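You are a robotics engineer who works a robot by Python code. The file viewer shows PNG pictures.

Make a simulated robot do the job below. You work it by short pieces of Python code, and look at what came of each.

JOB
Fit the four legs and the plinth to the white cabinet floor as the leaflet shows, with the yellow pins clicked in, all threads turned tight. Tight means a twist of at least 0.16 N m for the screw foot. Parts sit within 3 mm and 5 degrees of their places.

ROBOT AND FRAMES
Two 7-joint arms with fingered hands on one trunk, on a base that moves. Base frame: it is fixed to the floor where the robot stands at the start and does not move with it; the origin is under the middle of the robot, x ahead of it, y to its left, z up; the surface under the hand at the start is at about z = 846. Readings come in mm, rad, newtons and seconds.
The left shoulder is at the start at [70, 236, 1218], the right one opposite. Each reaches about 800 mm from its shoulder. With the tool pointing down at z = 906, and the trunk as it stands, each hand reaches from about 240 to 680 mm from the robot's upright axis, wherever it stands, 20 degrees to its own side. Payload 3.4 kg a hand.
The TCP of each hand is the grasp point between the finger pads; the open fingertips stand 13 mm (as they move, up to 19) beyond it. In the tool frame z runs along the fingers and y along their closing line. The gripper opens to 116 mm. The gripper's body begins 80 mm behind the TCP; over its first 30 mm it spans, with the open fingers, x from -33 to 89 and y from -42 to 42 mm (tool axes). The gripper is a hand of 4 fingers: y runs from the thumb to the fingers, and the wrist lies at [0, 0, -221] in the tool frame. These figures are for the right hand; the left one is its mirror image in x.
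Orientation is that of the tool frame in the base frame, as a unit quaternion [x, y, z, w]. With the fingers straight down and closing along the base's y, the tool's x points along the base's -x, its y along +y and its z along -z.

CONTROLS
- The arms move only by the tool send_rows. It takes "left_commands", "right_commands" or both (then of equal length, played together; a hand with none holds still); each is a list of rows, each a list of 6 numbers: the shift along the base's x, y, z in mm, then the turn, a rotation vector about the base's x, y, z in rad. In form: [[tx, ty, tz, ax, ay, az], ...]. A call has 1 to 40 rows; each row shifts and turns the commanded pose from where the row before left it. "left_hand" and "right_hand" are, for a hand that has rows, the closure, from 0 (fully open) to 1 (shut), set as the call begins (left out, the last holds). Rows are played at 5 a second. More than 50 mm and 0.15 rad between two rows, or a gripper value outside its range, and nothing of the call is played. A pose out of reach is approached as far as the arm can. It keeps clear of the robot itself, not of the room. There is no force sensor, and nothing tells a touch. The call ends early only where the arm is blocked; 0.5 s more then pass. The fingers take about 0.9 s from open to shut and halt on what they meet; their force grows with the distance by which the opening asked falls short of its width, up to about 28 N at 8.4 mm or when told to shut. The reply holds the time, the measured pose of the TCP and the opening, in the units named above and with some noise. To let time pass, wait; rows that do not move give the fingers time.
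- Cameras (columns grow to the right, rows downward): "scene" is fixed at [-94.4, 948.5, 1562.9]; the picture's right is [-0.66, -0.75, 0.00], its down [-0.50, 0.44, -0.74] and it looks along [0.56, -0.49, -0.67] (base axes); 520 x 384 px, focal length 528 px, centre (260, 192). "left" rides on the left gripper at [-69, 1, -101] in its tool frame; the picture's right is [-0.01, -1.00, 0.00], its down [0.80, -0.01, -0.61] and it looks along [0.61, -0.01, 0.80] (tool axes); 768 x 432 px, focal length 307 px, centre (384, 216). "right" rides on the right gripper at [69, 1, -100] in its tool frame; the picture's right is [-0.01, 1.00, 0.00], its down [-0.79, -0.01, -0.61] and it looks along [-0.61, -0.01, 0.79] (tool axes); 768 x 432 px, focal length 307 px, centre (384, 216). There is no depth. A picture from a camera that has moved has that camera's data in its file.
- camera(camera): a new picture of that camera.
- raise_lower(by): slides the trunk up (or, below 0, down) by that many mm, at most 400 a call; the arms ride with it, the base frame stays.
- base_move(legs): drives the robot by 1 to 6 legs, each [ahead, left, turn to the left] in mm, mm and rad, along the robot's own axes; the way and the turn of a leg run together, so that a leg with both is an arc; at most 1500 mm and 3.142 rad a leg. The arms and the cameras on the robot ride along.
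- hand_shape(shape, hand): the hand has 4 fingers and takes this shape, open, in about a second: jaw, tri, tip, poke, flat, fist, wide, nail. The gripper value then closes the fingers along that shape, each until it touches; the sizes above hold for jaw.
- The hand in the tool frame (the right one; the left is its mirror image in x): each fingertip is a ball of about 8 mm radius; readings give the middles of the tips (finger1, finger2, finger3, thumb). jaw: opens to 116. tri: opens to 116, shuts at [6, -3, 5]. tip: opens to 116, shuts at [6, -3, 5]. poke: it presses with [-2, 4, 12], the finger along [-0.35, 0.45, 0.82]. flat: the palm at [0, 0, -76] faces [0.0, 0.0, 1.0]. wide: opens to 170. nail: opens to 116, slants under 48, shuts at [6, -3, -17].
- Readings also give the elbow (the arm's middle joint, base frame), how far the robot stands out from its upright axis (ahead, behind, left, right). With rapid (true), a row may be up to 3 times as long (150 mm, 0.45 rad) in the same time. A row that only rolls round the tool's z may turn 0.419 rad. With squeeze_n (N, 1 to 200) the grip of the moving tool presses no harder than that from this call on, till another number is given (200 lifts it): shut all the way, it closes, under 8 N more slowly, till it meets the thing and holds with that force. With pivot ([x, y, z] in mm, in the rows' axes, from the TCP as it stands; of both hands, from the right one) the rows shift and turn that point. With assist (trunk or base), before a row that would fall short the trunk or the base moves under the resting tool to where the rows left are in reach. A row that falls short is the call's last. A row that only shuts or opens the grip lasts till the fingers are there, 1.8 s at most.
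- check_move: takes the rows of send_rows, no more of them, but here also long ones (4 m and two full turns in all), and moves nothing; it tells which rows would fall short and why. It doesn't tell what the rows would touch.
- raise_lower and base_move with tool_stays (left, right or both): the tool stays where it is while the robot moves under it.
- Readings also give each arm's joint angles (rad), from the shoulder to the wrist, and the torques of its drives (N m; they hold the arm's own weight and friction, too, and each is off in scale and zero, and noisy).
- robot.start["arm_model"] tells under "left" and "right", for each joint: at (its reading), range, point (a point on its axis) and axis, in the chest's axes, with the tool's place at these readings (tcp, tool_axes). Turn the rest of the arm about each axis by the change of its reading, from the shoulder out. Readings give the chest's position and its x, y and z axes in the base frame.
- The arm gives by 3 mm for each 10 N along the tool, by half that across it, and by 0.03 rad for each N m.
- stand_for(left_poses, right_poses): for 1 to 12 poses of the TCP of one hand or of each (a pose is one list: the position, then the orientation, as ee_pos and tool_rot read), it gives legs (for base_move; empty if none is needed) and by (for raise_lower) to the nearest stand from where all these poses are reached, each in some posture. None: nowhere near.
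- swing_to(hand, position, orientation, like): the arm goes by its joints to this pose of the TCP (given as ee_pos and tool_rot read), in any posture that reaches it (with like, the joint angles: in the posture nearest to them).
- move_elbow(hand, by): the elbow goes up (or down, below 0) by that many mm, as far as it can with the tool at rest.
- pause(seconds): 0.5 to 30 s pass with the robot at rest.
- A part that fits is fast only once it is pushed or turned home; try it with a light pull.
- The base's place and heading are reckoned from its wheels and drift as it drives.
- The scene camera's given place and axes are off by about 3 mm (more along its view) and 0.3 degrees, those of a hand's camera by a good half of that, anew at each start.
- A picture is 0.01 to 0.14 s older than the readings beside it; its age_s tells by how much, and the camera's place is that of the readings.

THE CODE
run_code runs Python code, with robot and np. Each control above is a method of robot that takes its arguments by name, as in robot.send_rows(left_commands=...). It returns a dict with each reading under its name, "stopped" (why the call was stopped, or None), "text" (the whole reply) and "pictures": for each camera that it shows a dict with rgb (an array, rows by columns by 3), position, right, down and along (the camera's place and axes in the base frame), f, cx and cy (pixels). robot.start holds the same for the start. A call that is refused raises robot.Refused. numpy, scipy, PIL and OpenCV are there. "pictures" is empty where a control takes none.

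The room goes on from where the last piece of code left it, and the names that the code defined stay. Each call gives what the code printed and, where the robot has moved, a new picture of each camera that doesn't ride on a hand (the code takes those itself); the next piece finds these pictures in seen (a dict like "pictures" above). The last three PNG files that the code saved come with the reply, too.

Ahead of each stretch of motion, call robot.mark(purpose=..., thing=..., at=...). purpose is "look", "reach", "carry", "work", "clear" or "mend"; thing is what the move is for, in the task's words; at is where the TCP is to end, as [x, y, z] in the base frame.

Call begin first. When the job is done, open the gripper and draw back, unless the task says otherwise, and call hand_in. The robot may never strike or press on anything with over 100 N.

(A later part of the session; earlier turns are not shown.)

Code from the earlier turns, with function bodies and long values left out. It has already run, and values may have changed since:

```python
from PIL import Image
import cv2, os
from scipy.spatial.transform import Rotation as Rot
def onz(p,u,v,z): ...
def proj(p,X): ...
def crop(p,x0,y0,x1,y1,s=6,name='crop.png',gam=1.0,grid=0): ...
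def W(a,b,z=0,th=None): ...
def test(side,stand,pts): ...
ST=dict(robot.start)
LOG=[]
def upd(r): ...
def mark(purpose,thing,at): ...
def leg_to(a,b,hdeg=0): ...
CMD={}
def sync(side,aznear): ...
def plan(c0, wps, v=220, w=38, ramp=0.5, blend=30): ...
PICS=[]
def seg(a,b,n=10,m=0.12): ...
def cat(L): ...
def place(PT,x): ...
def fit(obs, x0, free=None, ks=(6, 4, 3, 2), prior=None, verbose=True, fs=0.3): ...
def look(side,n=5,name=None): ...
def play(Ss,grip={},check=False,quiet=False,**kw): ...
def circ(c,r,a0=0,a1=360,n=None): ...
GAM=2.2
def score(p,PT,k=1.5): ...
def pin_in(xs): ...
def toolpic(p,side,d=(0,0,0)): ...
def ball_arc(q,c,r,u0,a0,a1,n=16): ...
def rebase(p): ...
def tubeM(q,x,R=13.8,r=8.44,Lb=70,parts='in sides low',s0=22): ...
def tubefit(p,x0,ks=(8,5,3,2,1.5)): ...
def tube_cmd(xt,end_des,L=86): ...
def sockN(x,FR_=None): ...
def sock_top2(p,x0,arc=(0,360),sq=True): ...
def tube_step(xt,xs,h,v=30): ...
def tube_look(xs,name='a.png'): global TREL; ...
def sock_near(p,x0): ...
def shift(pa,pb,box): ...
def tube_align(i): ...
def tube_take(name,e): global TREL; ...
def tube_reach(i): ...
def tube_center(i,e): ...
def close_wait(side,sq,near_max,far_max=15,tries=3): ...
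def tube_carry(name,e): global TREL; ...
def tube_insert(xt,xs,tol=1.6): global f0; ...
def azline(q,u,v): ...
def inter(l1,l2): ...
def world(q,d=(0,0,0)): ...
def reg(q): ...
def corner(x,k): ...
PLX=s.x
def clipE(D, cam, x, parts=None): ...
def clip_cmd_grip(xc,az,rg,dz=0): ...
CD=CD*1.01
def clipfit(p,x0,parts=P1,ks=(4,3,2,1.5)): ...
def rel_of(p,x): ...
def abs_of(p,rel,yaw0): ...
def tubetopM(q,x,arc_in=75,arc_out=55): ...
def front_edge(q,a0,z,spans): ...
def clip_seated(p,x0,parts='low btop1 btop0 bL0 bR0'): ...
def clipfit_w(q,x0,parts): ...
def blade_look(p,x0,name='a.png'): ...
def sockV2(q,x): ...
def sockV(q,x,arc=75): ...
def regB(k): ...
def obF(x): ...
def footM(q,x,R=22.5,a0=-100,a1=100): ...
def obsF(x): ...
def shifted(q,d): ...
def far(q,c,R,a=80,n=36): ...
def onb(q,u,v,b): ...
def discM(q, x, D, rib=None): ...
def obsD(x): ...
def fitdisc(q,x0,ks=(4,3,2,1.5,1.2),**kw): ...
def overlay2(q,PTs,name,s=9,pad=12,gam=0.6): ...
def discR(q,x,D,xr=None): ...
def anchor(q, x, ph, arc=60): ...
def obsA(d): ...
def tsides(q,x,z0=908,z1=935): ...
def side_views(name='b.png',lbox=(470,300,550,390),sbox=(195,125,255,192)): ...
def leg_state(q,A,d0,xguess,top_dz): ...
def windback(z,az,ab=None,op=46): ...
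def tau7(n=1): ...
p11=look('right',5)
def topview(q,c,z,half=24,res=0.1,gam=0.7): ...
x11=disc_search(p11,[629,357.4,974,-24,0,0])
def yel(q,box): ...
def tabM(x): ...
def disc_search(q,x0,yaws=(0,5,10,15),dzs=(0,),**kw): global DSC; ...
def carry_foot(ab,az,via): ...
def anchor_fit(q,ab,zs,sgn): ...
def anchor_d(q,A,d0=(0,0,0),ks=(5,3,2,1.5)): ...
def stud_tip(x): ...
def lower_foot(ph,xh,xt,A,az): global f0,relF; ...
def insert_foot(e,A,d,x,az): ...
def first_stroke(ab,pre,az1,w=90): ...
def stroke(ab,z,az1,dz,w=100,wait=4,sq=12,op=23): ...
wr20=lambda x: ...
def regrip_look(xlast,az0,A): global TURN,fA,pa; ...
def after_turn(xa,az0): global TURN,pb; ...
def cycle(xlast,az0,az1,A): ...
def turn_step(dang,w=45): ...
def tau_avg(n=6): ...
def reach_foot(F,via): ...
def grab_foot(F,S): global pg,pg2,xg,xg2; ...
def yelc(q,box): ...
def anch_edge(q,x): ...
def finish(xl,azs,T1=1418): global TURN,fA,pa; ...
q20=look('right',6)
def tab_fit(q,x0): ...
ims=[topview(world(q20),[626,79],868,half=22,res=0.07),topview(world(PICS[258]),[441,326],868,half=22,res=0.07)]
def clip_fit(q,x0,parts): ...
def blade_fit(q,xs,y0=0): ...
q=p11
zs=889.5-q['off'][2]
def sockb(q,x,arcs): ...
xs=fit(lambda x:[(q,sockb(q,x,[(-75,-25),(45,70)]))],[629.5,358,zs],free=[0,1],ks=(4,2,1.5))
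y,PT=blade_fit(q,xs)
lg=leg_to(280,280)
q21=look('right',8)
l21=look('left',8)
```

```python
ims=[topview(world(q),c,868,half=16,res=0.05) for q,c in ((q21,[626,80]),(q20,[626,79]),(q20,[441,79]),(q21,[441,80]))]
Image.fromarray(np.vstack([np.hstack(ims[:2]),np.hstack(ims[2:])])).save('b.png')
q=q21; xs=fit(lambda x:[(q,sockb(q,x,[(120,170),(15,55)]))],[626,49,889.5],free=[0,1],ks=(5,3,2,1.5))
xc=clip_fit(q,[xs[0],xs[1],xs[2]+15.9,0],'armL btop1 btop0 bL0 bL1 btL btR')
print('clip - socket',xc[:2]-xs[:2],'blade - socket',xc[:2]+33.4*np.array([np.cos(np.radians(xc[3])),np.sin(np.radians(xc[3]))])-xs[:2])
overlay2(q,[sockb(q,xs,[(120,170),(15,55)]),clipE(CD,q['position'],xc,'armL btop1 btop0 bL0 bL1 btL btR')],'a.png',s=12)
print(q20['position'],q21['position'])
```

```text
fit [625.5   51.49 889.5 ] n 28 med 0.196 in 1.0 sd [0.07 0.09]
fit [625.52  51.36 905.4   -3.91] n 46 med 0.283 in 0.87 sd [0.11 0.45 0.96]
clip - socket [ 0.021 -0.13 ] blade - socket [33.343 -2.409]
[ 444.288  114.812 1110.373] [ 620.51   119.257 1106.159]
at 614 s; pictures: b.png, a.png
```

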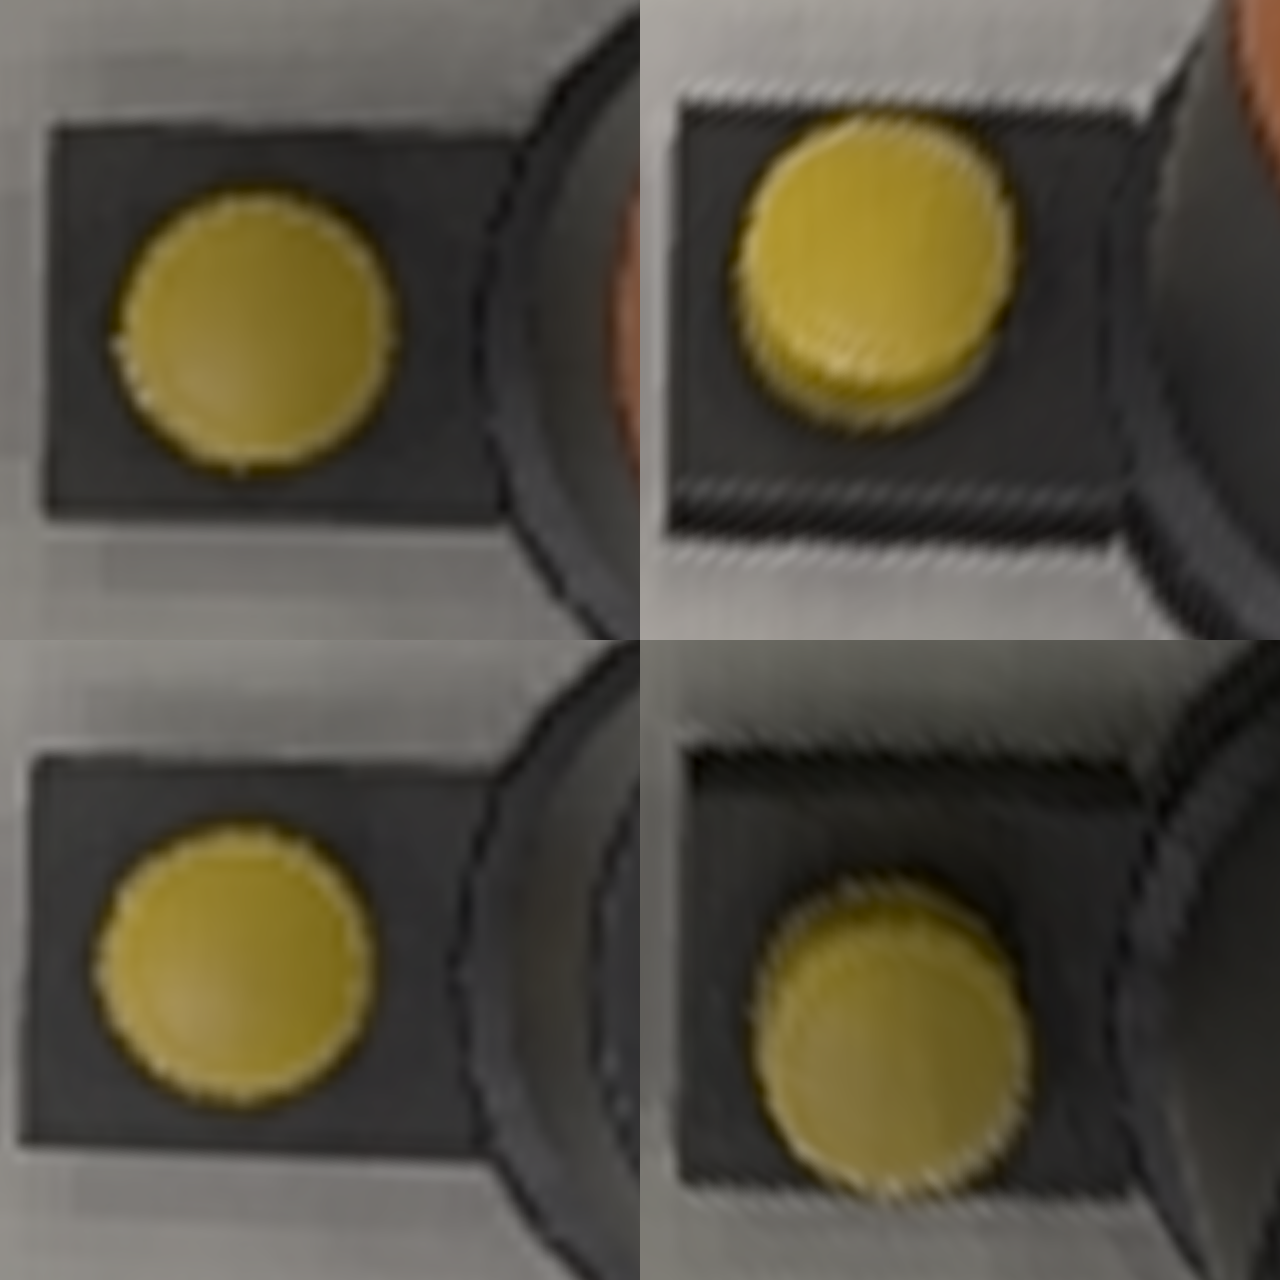

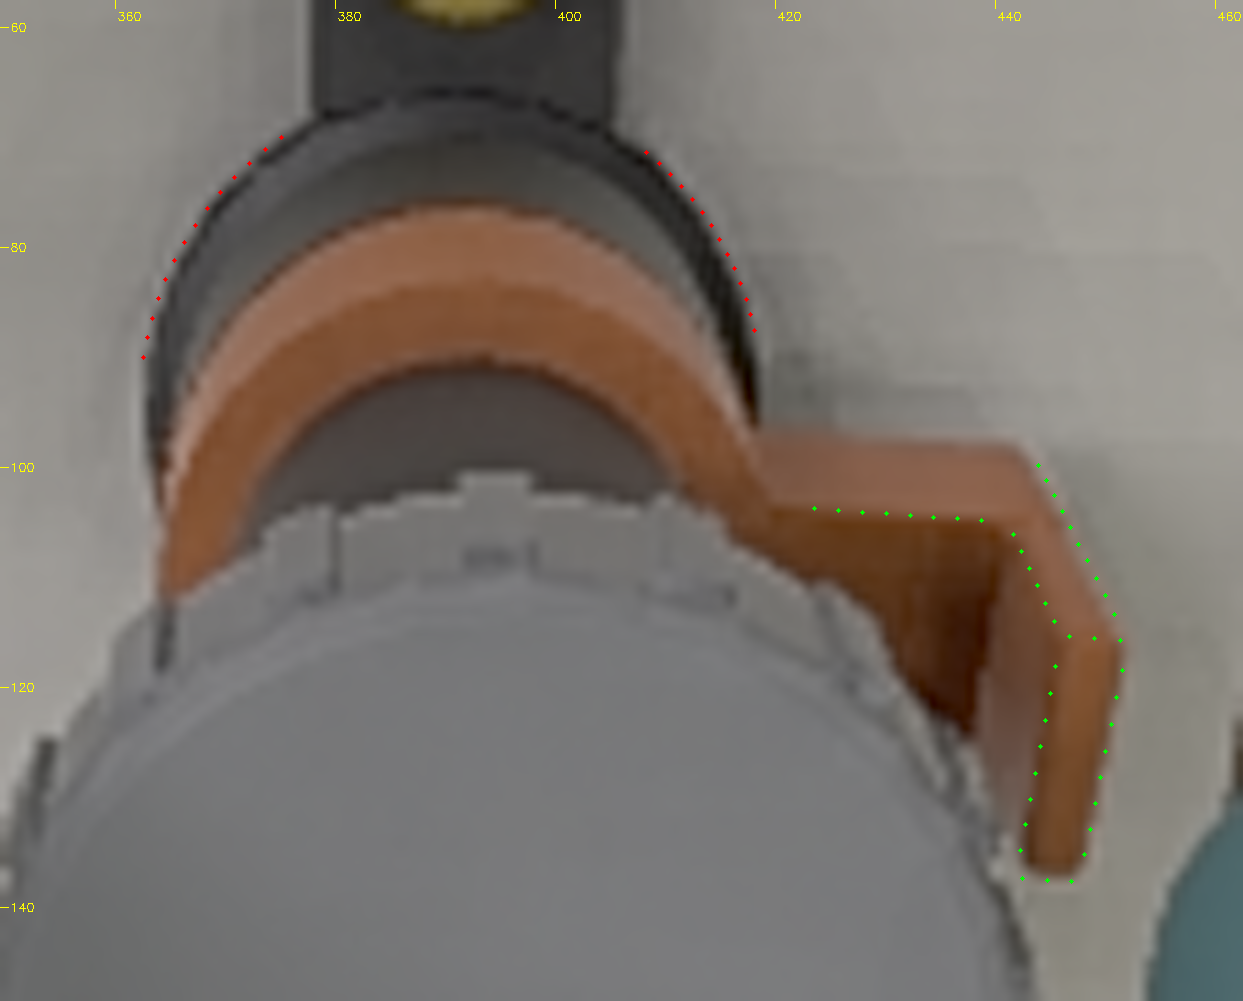

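```python
PINP={'FL':(626.5,327),'FR':(626,80),'BL':(441,327),'BR':(441,80)}
cand=[]
for q in PICS[100:]:
    if q['side']!='right': continue
    qw=world(q)
    for k,(a,b) in PINP.items():
        X=np.array([a,b,870.]); v=X-qw['position']
        if v@qw['along']<50: continue
        u=proj(qw,X)
        if not(15<u[0]<753 and 12<u[1]<400): continue
        dist=np.linalg.norm(v); par=v[:2]/-v[2]
        if dist>345 or np.abs(par).max()<0.42: continue
        im=topview(qw,[a,b],870,half=8,res=0.5,gam=1).astype(float); y=((im[...,0]+im[...,1])/2-im[...,2]>25)&(im[...,1]>0.78*im[...,0])&(im[...,2]<0.62*im[...,1])
        if y.sum()*0.25>90: cand.append((q['id'],k,round(dist),np.round(par,2).tolist(),round(y.sum()*0.25)))
for c in cand: print(c)
```

```text
(112, 'FL', 296, [0.9, -0.39], 157)
(114, 'FL', 287, [0.93, -0.4], 160)
(115, 'FL', 278, [0.99, -0.44], 162)
(116, 'FL', 268, [1.06, -0.47], 164)
(118, 'FL', 268, [1.07, -0.48], 164)
(120, 'FL', 270, [1.04, -0.46], 158)
(123, 'FL', 265, [1.1, -0.49], 164)
(125, 'BL', 286, [-0.89, -0.39], 112)
(126, 'BL', 284, [-0.91, -0.41], 131)
(127, 'BL', 267, [-1.04, -0.46], 101)
(130, 'FR', 277, [0.9, -0.08], 157)
(134, 'FR', 275, [0.92, -0.09], 154)
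(138, 'BR', 277, [-0.9, -0.09], 118)
(156, 'BR', 335, [-1.25, 0.15], 138)
(157, 'BR', 324, [-1.4, 0.18], 109)
(158, 'BR', 297, [-1.98, 0.26], 103)
(165, 'BL', 344, [-0.81, 0.1], 151)
(177, 'BL', 325, [-1.21, -0.12], 129)
(196, 'BL', 317, [-1.27, -0.06], 129)
(200, 'BL', 269, [-1.99, 0.58], 100)
(204, 'BL', 265, [-2.1, 0.6], 106)
(206, 'BL', 267, [-2.13, 0.61], 110)
(207, 'FL', 154, [-0.37, 0.58], 104)
(207, 'BL', 276, [-1.83, 0.58], 101)
(231, 'FL', 282, [0.9, -0.51], 149)
(232, 'FL', 271, [0.81, -0.48], 149)
(252, 'BR', 279, [-0.99, -0.17], 127)
(253, 'BR', 290, [-1.07, -0.15], 115)
(270, 'FR', 286, [1.04, -0.17], 129)
(271, 'FR', 271, [0.93, -0.19], 145)
(273, 'FR', 301, [0.78, -0.15], 138)
(275, 'BR', 299, [-0.76, -0.17], 115)
at 614 s; pictures: none, as the robot has not moved
```

```python
rows=[]
def pin_prof(i,k):
    qw=world(PICS[i]); a,b=PINP[k]
    for it in range(2):
        im=topview(qw,[a,b],869,half=16,res=0.05,gam=1).astype(float); y=np.clip((im[...,0]+im[...,1])/2-im[...,2]-15,0,None)*(im[...,1]>0.78*im[...,0])*(im[...,2]<0.7*im[...,1])
        V,U=np.mgrid[:640,:640]; cv,cu=(y*V).sum()/y.sum(),(y*U).sum()/y.sum()
        par=(np.array([a,b])-qw['position'][:2])/(qw['position'][2]-869)
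        a-=(cv-320)*0.05+1.6*par[0]; b-=(cu-320)*0.05
        if it==0: continue
    im=topview(qw,[a,b],869,half=16,res=0.05,gam=0.7)
    if par[0]<0: im=im[::-1]
    im=np.ascontiguousarray(im[:,100:540]); cv2.putText(im,'%d %s %.2f'%(i,k,par[0]),(5,25),0,0.8,(255,0,0),2)
    for v in range(0,640,20): cv2.line(im,(0,v),(14 if v%100==0 else 6,v),(255,255,0),1)
    return im
Image.fromarray(np.vstack([np.hstack([pin_prof(i,'FR') for i in (130,134,271,273)]),np.hstack([pin_prof(i,'BR') for i in (138,252,253,275)])])).save('a.png')
```

```text
at 614 s; pictures: a.png
```

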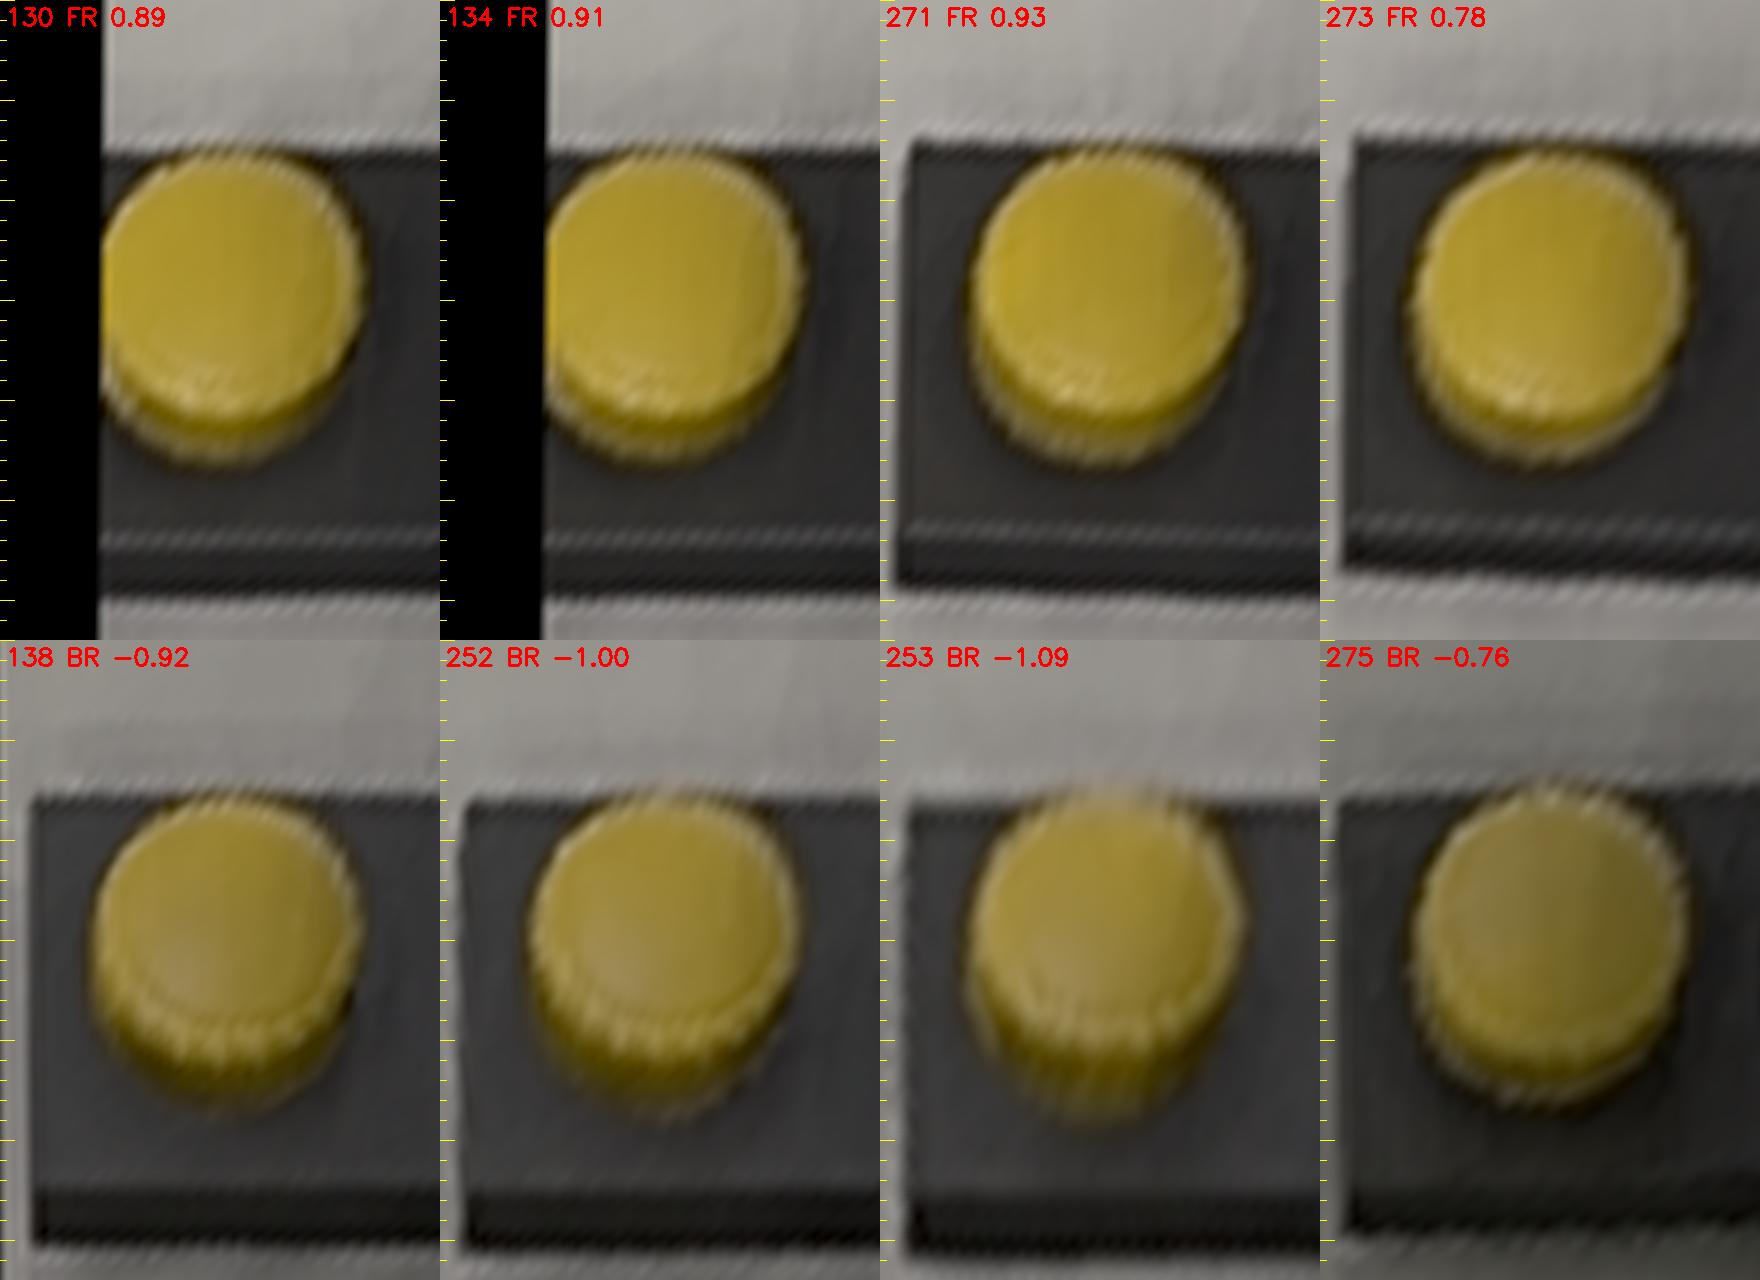

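```python
cand=[]
for q in PICS:
    if q['side']!='right' or 'off' not in q: continue
    qw=world(q)
    for k,X in (('L',np.array([757,118,904.])),('R',np.array([757,-191,904.]))):
        v=X-qw['position']
        if v@qw['along']<50 or qw['position'][0]>775: continue
        u=proj(qw,X)
        if not(15<u[0]<753 and 12<u[1]<400): continue
        if np.linalg.norm(v)<345: cand.append((round(np.linalg.norm(v)),q['id'],k,np.round(v[:2]/-v[2],2).tolist(),np.round(u).tolist()))
cand.sort()
for c in cand[:24]: print(c)
ims=[]
for c in cand[:12]:
    im=topview(world(PICS[c[1]]),[757,118 if c[2]=='L' else -191],904,half=22,res=0.11,gam=0.45); cv2.putText(im,'%d %s'%(c[1],c[2]),(5,25),0,0.8,(255,0,0),2); ims.append(im[:400,:400])
Image.fromarray(np.vstack([np.hstack(ims[i:i+4]) for i in (0,4,8)])).save('a.png')
```

```text
(210, 124, 'R', [1.27, -0.7], [705.0, 200.0])
(217, 251, 'L', [0.89, 0.02], [681.0, 58.0])
(238, 248, 'L', [0.63, 0.78], [125.0, 146.0])
(239, 244, 'L', [0.62, 0.77], [125.0, 145.0])
(239, 246, 'L', [0.62, 0.77], [128.0, 143.0])
(242, 242, 'L', [0.6, 0.75], [133.0, 140.0])
(245, 110, 'R', [1.25, -1.3], [628.0, 295.0])
(250, 240, 'L', [0.56, 0.7], [146.0, 132.0])
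(260, 111, 'R', [1.01, -1.04], [603.0, 260.0])
(261, 109, 'R', [1.02, -1.02], [606.0, 256.0])
(270, 250, 'L', [1.14, 0.65], [363.0, 301.0])
(289, 239, 'L', [0.45, 0.56], [184.0, 106.0])
(341, 149, 'L', [1.22, -1.57], [75.0, 293.0])
at 614 s; pictures: a.png
```

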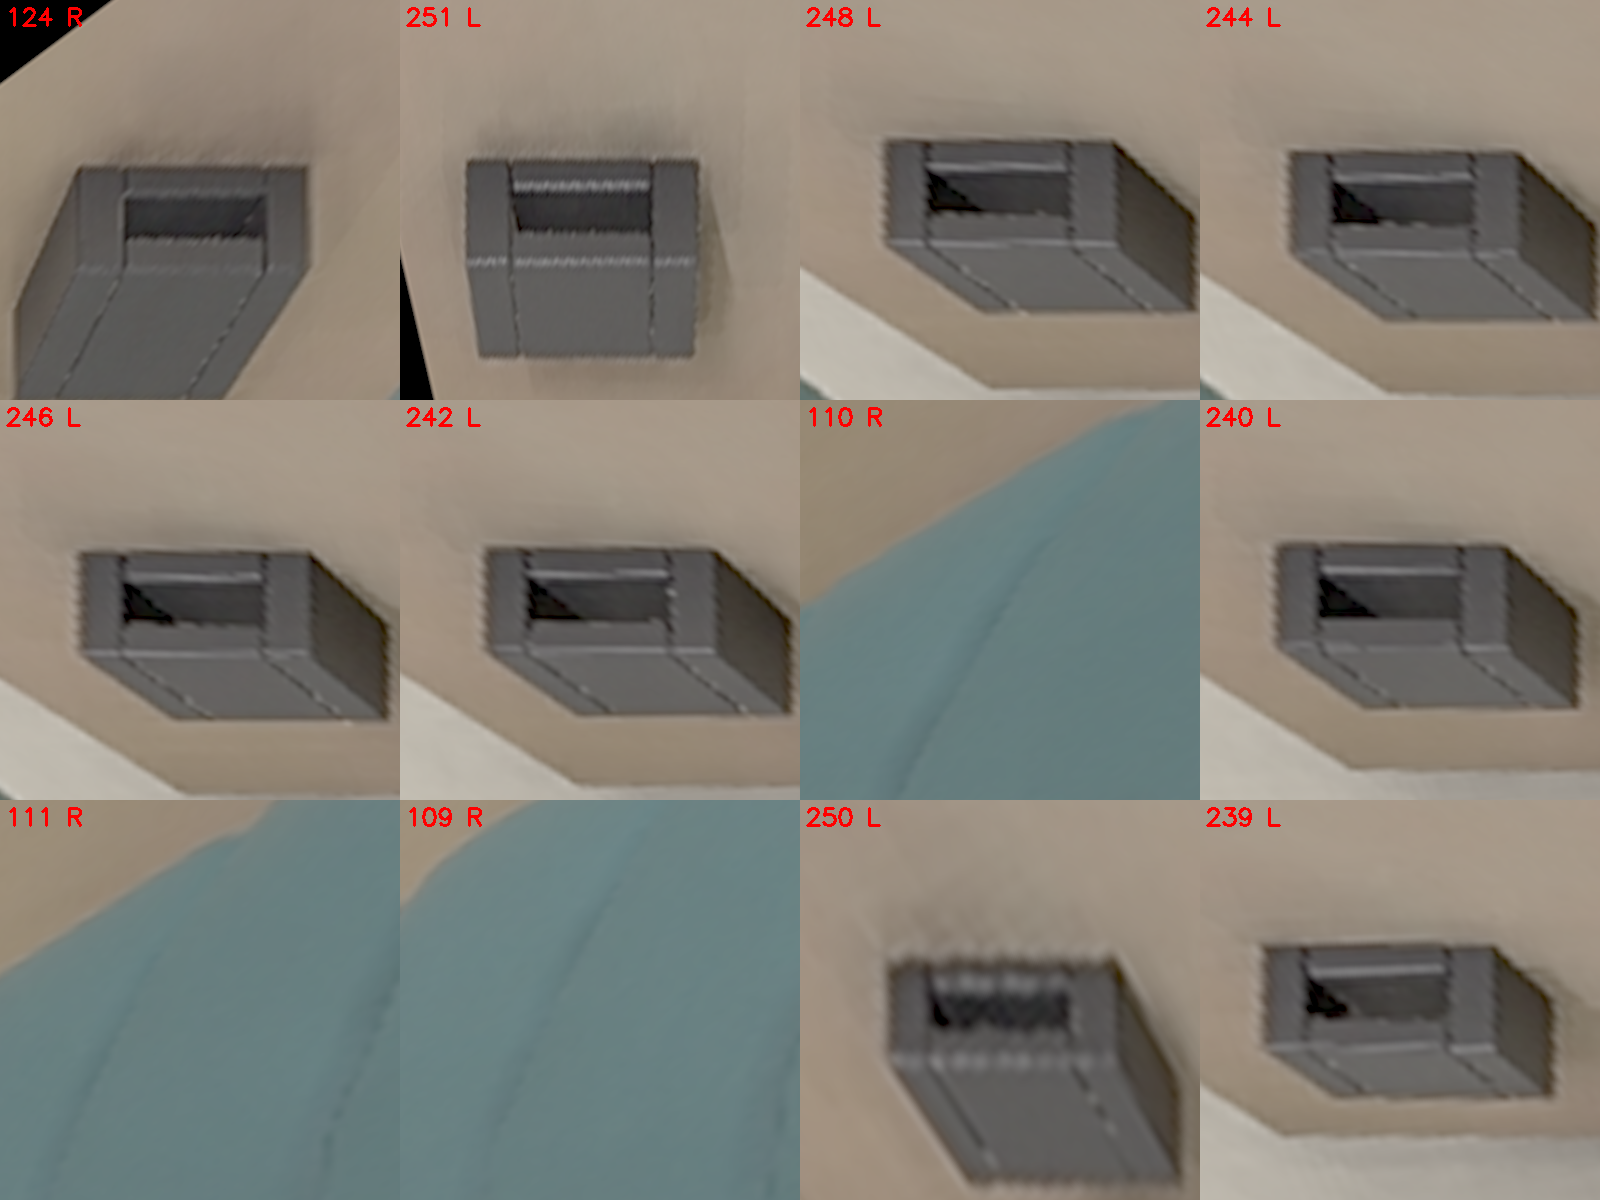

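```python
q=q21
def topM(x,b0,b1,n=24):  # face a at b=0 (x0), slope, top z, thickness
    a=lambda b:x[0]+x[1]*b/1000
    return cat([seg([a(b0),b0,x[2]],[a(b1),b1,x[2]],n,0),seg([a(b0)+x[3],b0,x[2]],[a(b1)+x[3],b1,x[2]],n,0)])
xp=fit(lambda x:[(q,topM(x,10,110))],[762,0,947.5,14.6],free=[0,1,3],ks=(6,4,2,1.5))
G=np.array([xp[0]+7.3,-32.5,929,90,0,0])
mark('reach','plinth',W(*G[:3]))
S=plan(CMD['right'],[dict(c=[G[0],G[1],1003,90,0,0],r=35),dict(c=G,v=120)],v=200,w=41)
r=play({'right':S},check=True); print(r['text'][:40])
if 'every row is in reach' in r['text'] and abs(xp[0]-762)<5:
    play({'right':S})
    f0=LOG[-1]; q22=look('right',8)
    crop(q22,184,0,584,432,s=3,name='a.png',gam=0.6,grid=20)
```

```text
fit [763.64  -2.69 947.5   15.53] n 44 med 0.043 in 1.0 sd [0.02 0.23 0.01]
9 rows: every row is in reach
right fingertips at the last pose, as now bent (base frame): [[784.0, 182.0, 925.0], [793.0, 145.0, 925.0], [725.0, 128.0, 925.0], [716.0, 164.0, 925.0]]
every row is in reach
right fingertips a
right cmd [770.94 -32.5  929.    90.     0.     0.  ] meas-cmd [-1.4  1.7 -0.7] rot [-0.23  0.11 -0.1 ] grip 54.1 t 616.7
   q [0.953, 0.995, -0.974, 1.667, 1.253, -1.658, 0.562] tau [11.03, 4.5, 6.54, 1.32, -0.01, 0.17, -0.19]
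pic 277 right off [-2.7  1.5 -0.6] rot [-0.17  0.11 -0.18]
at 617 s; pictures: scene, a.png
```

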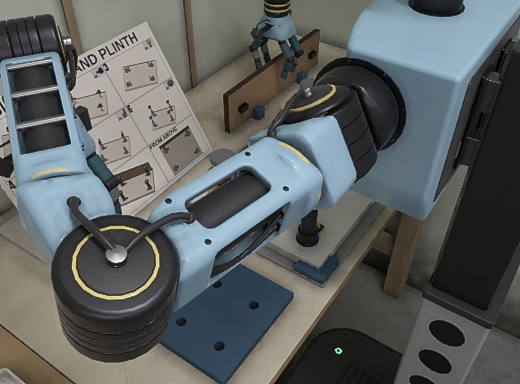

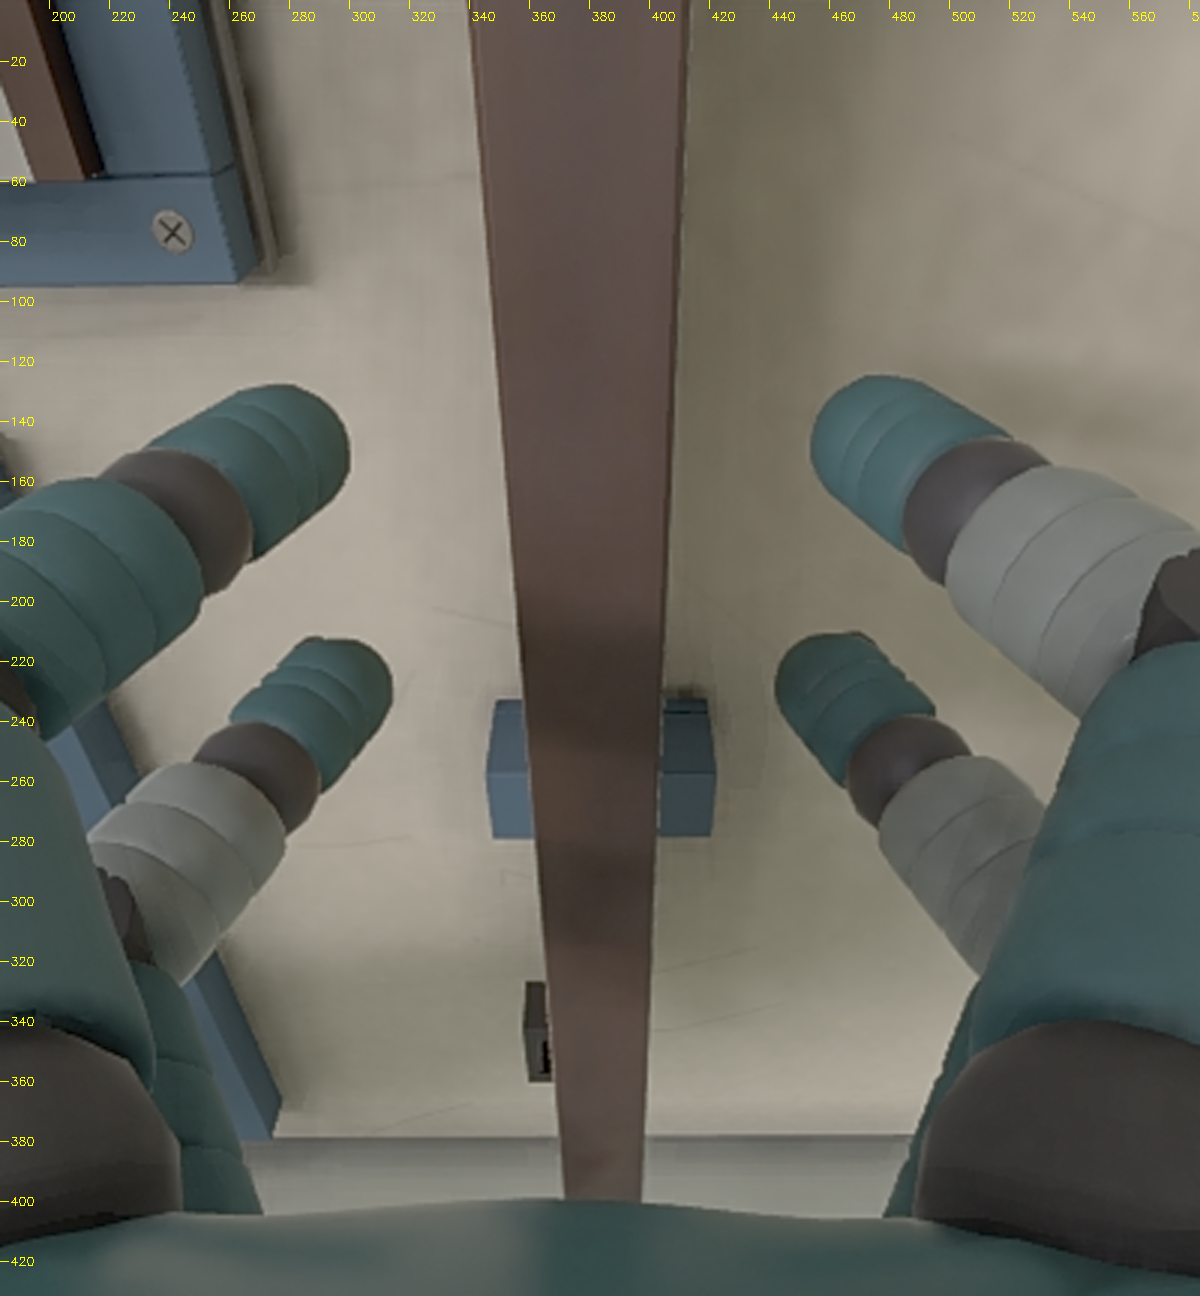

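```python
q=q22
def top3(x,b0,b1,n=30):
    a=lambda b:x[0]+x[1]*(b+32.5)/1000; z=lambda b:x[2]+x[4]*(b+32.5)/1000
    return cat([seg([a(b0)+s*x[3]/2,b0,z(b0)],[a(b1)+s*x[3]/2,b1,z(b1)],n,0) for s in (-1,1)])
xp=fit(lambda x:[(q,top3(x,25,-160))],[772,0,948,15.5,0],free=[0,1,3,4],ks=(8,5,2,1.5))
crop(q,345,315,385,370,s=22,name='b.png',gam=0.5,grid=5)
overlay2(q,[top3(xp,25,-160)],'a.png',s=3,pad=30)
```

```text
fit [772.78   0.24 948.    15.77   0.08] n 60 med 0.15 in 0.9 sd [0.01 0.27 0.03 2.69]
at 617 s; pictures: b.png, a.png
```

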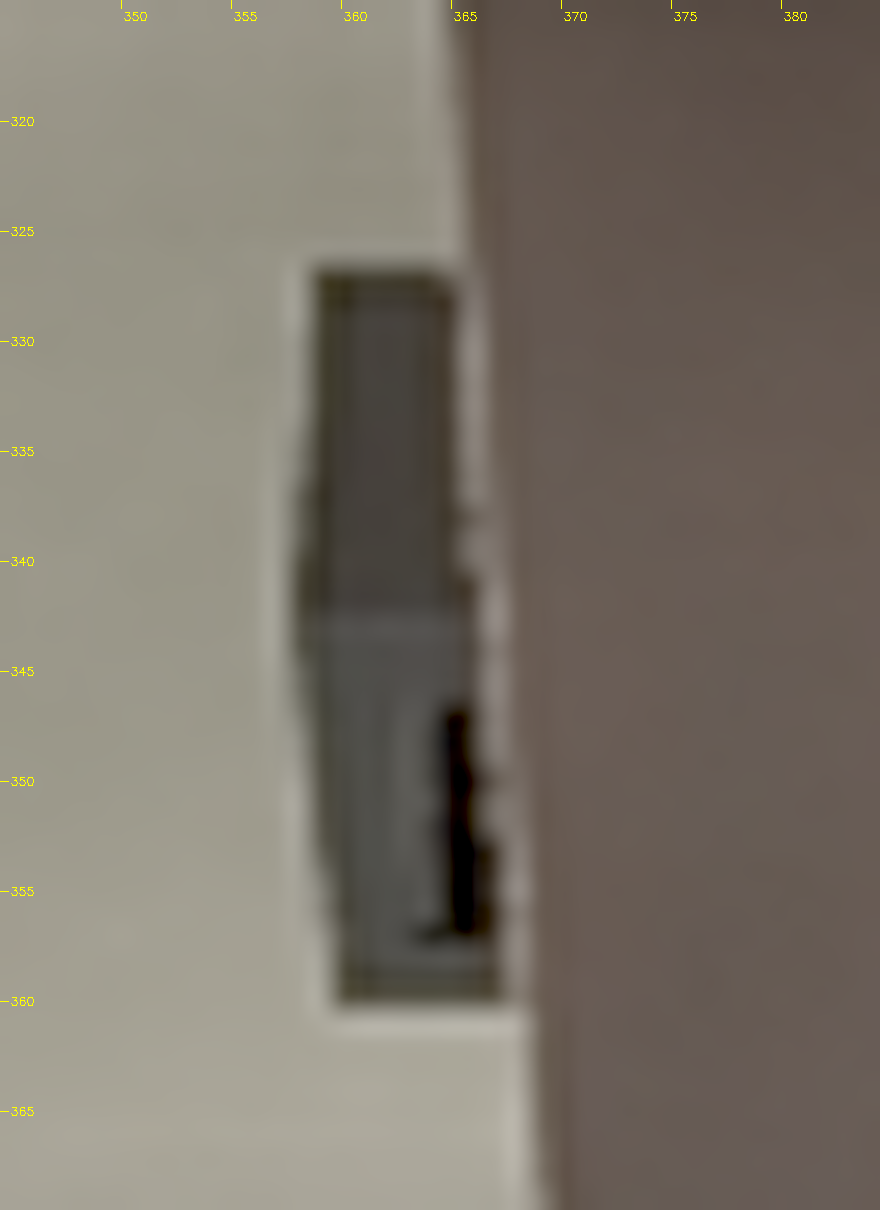

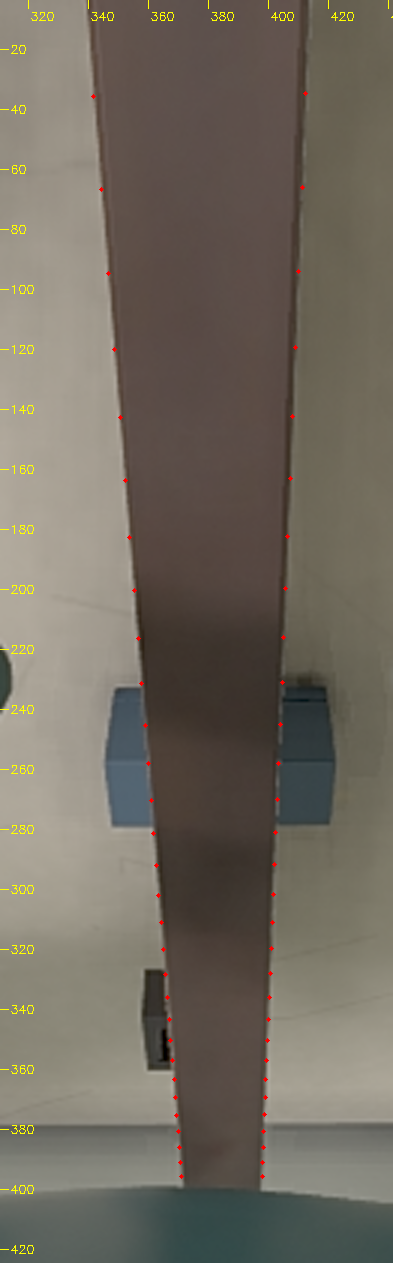

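```python
def loopM(x,D=(25.3,12.0)):
    # x: outer face a, centre b, top z, yaw, tilt a, tilt b
    w,h=D[0]/2,D[1]
    return place(cat([seg([0,w,-h],[5,w,-h],5),seg([0,w,0],[5,w,0],5),seg([0,-w,0],[5,-w,0],5),seg([0,w,0],[0,-w,0],12),seg([0,w,0],[0,w,-h],8)]),x)
xL=fit(lambda x:[(q22,loopM(x))],[753.2,-187,904,0,0,0],free=[0,1,2],ks=(4,3,2,1.5))
xL2=fit(lambda x:[(q22,loopM(x[:6],x[6:]))],[753.2,-187,904,0,0,0,25.3,12],free=[0,1,6,7],ks=(4,3,2,1.5))
t=np.array([772.7,-32.5,929,90,0,0])
mark('reach','plinth',W(*t[:3]))
play({'right':np.array([CMD['right'],t,t,t,t,t])},{'right':1.0},squeeze_n=26)
print(np.round(ST['right_fingertips'],1))
q23=look('right',8); crop(q23,234,0,534,432,s=3,name='a.png',gam=0.6,grid=20)
```

```text
fit [ 754.01 -177.3   911.42    0.      0.      0.  ] n 35 med 0.105 in 1.0 sd [0.08 0.7  0.4 ]
fit [ 752.68 -191.08  904.      0.      0.      0.     26.38   13.12] n 35 med 0.052 in 1.0 sd [0.02 0.04 0.07 0.04]
right cmd [772.7 -32.5 929.   90.    0.    0. ] meas-cmd [-1.5  0.3 -0.8] rot [-0.23  0.11 -0.19] grip 18.0 t 618.4
   q [0.955, 0.99, -0.976, 1.658, 1.251, -1.658, 0.557] tau [11.6, 3.51, 6.75, 1.44, 0.05, 0.16, -0.07]
[[ 20.3  15.9   5.2]
 [-19.1  17.1   3.3]
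 [-18.9 -16.    4. ]
 [ 17.9 -16.1   4.2]]
pic 278 right off [-2.4 -0.3 -0.6] rot [-0.18  0.06 -0.22]
at 618 s; pictures: scene, a.png
```

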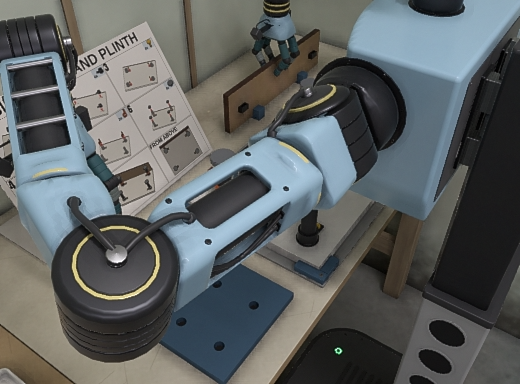

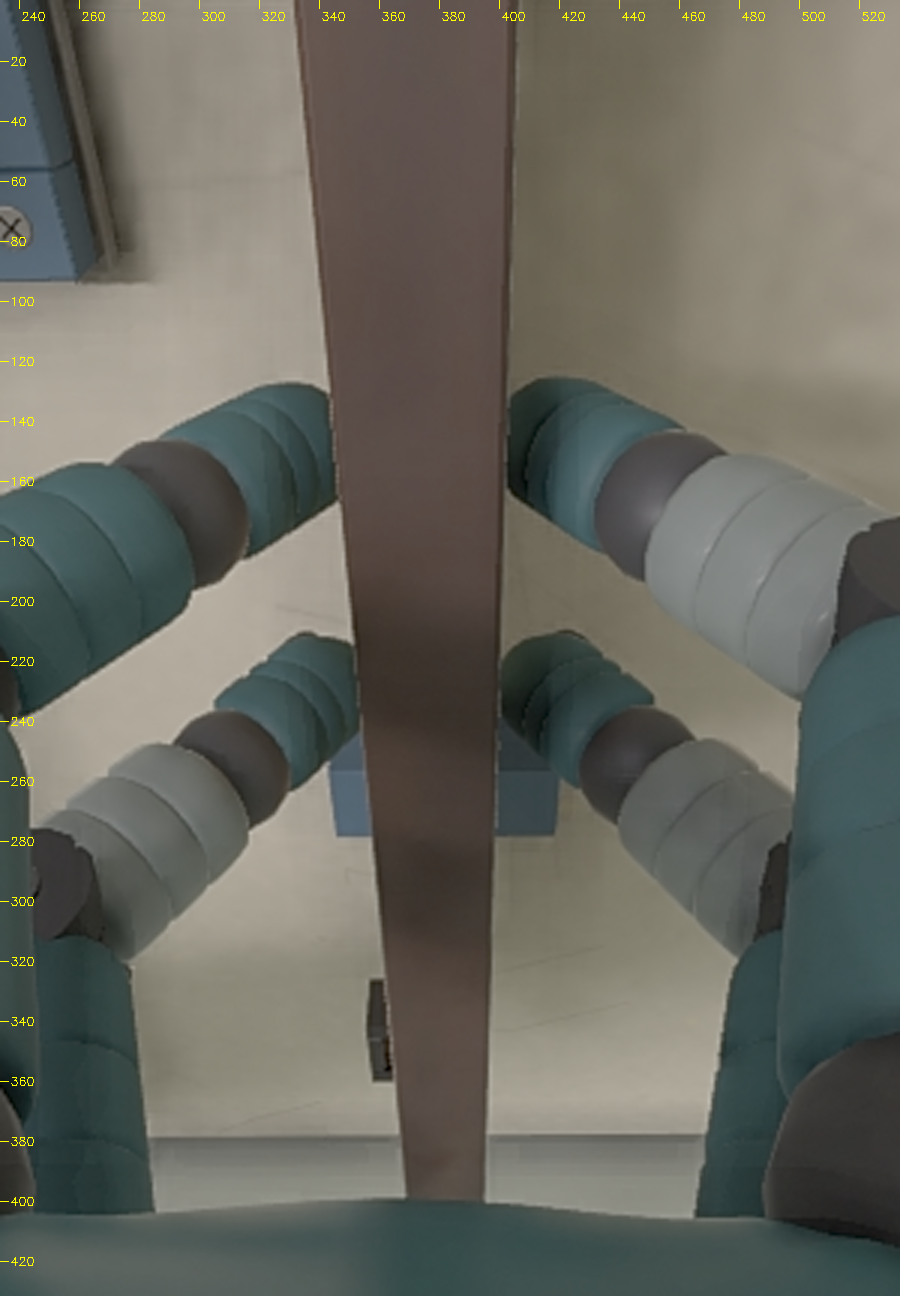

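```python
ims=[crop(PICS[i],0,0,768,432,s=1,name=None,gam=0.7,grid=40) for i in (251,240,254,278)]
Image.fromarray(np.vstack([np.hstack(ims[:2]),np.hstack(ims[2:])])).save('a.png')
```

```text
at 618 s; pictures: a.png
```

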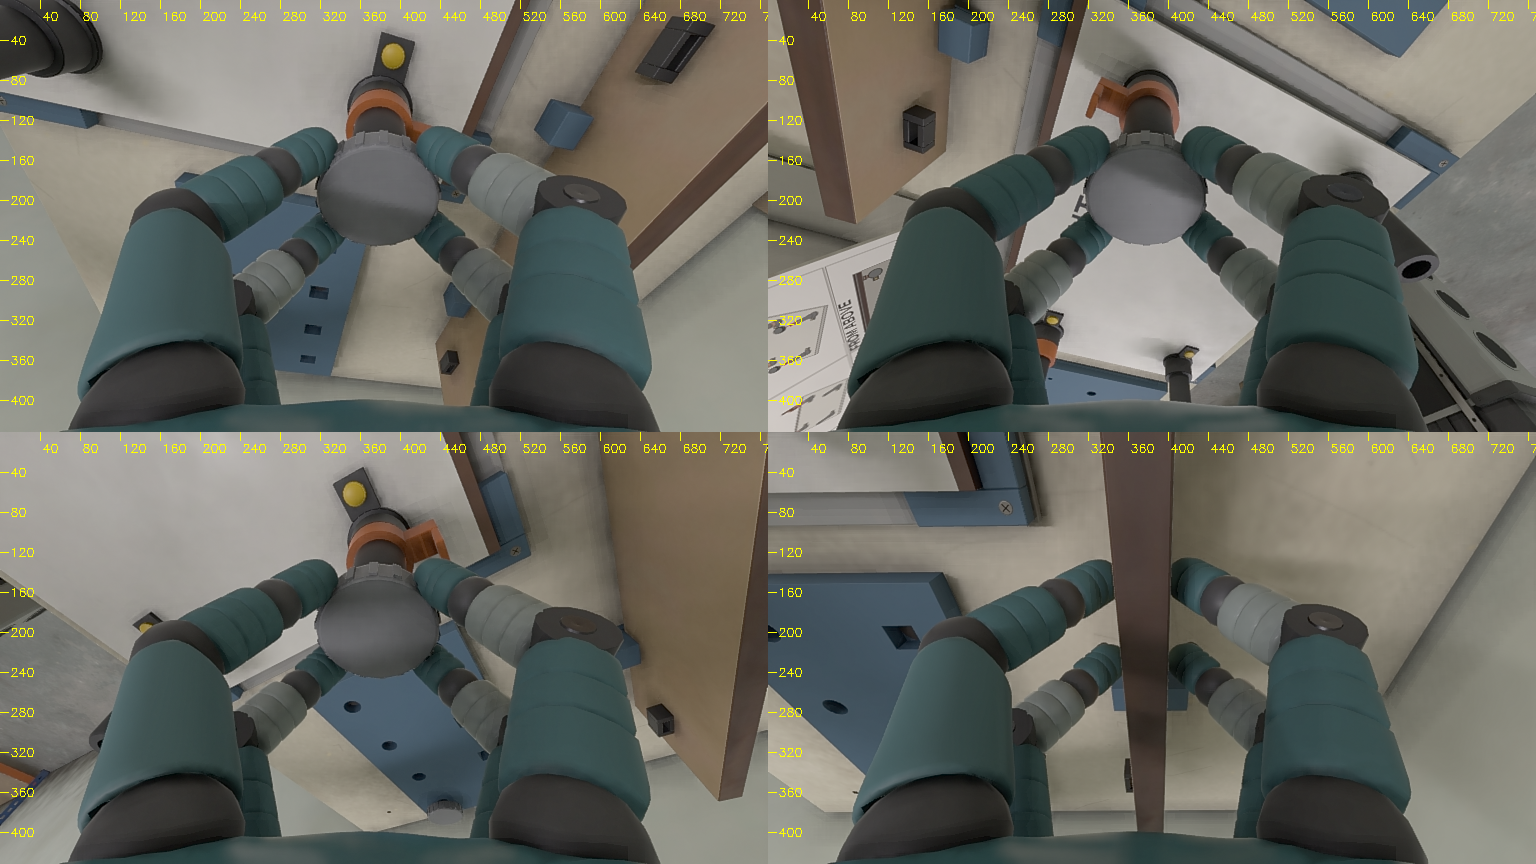

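```python
def posed(q,d,r):
    Rm=Rot.from_rotvec(np.radians(r)).as_matrix(); q2=dict(q); q2['position']=q['position']+np.array(d)
    for k in ('right','down','along'): q2[k]=Rm@q[k]
    return q2
def box_sil(cam,lo,hi,n=6,amax=None,pad=0.0):
    lo=np.array(lo,float);hi=np.array(hi,float);L=[];B=[lo,hi]
    for ax in range(3):
        j,k=[i for i in range(3) if i!=ax]
        for sj in (0,1):
            for sk in (0,1):
                vj=cam[j]>hi[j] if sj else cam[j]<lo[j]; vk=cam[k]>hi[k] if sk else cam[k]<lo[k]
                L.append((vj!=vk,ax,j,k,sj,sk))
    return [l[1:] for l in L if l[0]]
def box_edges(sel,lo,hi,n=6,amax=None):
    B=[np.array(lo,float),np.array(hi,float)];L=[]
    for ax,j,k,sj,sk in sel:
        p0=np.zeros(3);p0[j]=B[sj][j];p0[k]=B[sk][k];p1=p0.copy();p0[ax]=B[0][ax];p1[ax]=B[1][ax]
        if amax is not None:
            if ax!=0 and sj==1: continue
            if ax==0: p1[0]=p0[0]+amax
        L.append(seg(p0,p1,n,0.15))
    return cat(L)
for i in (251,240,254,275,277,239,244): PICS[i]['lin%.2f'%GAM]=(PICS[i]['f32']/255)**GAM
O105=np.array([683.3,3.6,864.]); O280=np.array([682.0,7.0,864.])
spec={251:dict(O=O105,fe=(62,108),re=(-285,-150),pin=1,L=None,R=None),
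      240:dict(O=O105,fe=(12,70),re=(-240,-48),L=None),
      244:dict(O=O105,fe=(12,70),re=(-240,-48),L=None),
      254:dict(O=O105,fe=(3,70),re=(-18,-2),pin=1,screw=1,R=None),
      275:dict(O=O280,fe=(45,112),re=(-280,-150),pin=1),
      277:dict(O=O280,fe=(2,22),re=(-125,-2),screw=1,R=4.0)}
ids=list(spec); Q={i:world(PICS[i],-spec[i]['O']) for i in ids}
g0=np.r_[-57,76.5,5.5,6.4, 16,-8,-10,4.3, 68.5,114.7,34.5, 68.5,-195,34.5, 12.2,26,12.8]
g0[4:6]=onz(Q[277],241,76.5,-10)[:2]; print(g0[4:6],onz(Q[277],194.7,60,0))
def lohi(g,k): 
    c=g[8:11] if k=='L' else g[11:14]; return np.r_[c[0],c[1]-g[15]/2,c[2]-g[16]/2],np.r_[c[0]+g[14],c[1]+g[15]/2,c[2]+g[16]/2]
SEL={(i,k):box_sil(Q[i]['position'],*lohi(g0,k)) for i in ids for k in 'LR' if k in spec[i]}
def feats(i,g):
    s=spec[i];L=[seg([0,s['fe'][0],0],[0,s['fe'][1],0],16,0),seg([s['re'][0],0,0],[s['re'][1],0,0],16,0)]
    if 'pin' in s: L.append(circ(g[:3],g[3],0,360,24))
    if 'screw' in s: L.append(circ(g[4:7],g[7],0,360,20))
    for k in 'LR':
        if k in s: L.append(box_edges(SEL[i,k],*lohi(g,k),amax=s[k]))
    return cat(L)
def obsB(x): return [(posed(Q[i],x[17+6*n:20+6*n],x[20+6*n:23+6*n]),feats(i,x[:17])) for n,i in enumerate(ids)]
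def priB(x):
    P=x[17:].reshape(-1,6); return np.r_[0.15*(P[:,2]-P[:,2].mean())/0.6,0.15*P[:,2].mean()/1.5,0.15*P[:,3:].ravel()/0.12,0.01*P[:,:2].ravel(),0.3*(x[10]-x[13]),0.1*(x[2]-5.5)]
xB=fit(obsB,np.r_[g0,np.zeros(6*len(ids))],ks=(6,4,3,2,1.5),prior=priB,verbose=False)
print(np.round(xB[:17],2)); print(np.round(xB[17:].reshape(-1,6),2))
for (qq,PT),i in zip(obsB(xB),ids): print(i,round(score(qq,PT),2))
o=obsB(xB); a=overlay2(o[0][0],[o[0][1]],'a.png',s=2); b=overlay2(o[-1][0],[o[-1][1]],'b.png',s=3)
```

```text
[ 14.231 -10.32 ] [-1.435 -0.385  0.   ]
[ -57.23   76.93    1.31    6.61   11.96  -11.75  -18.01    3.4    68.94  116.06   31.07   69.29 -197.64   31.14   11.77   25.98   13.69]
[[ 0.9  -0.85  0.33  0.03  0.16  0.13]
 [-0.28 -0.54 -0.37 -0.08 -0.04  0.08]
 [-0.19 -0.41  0.13  0.06 -0.09  0.1 ]
 [-0.43 -1.46 -0.11  0.01 -0.09  0.05]
 [ 0.35  1.03 -0.5   0.01  0.27  0.04]
 [ 1.06  0.37 -0.79  0.02  0.06  0.14]]
251 0.95
240 1.0
244 1.0
254 0.85
275 0.88
277 0.93
at 618 s; pictures: a.png, b.png
```

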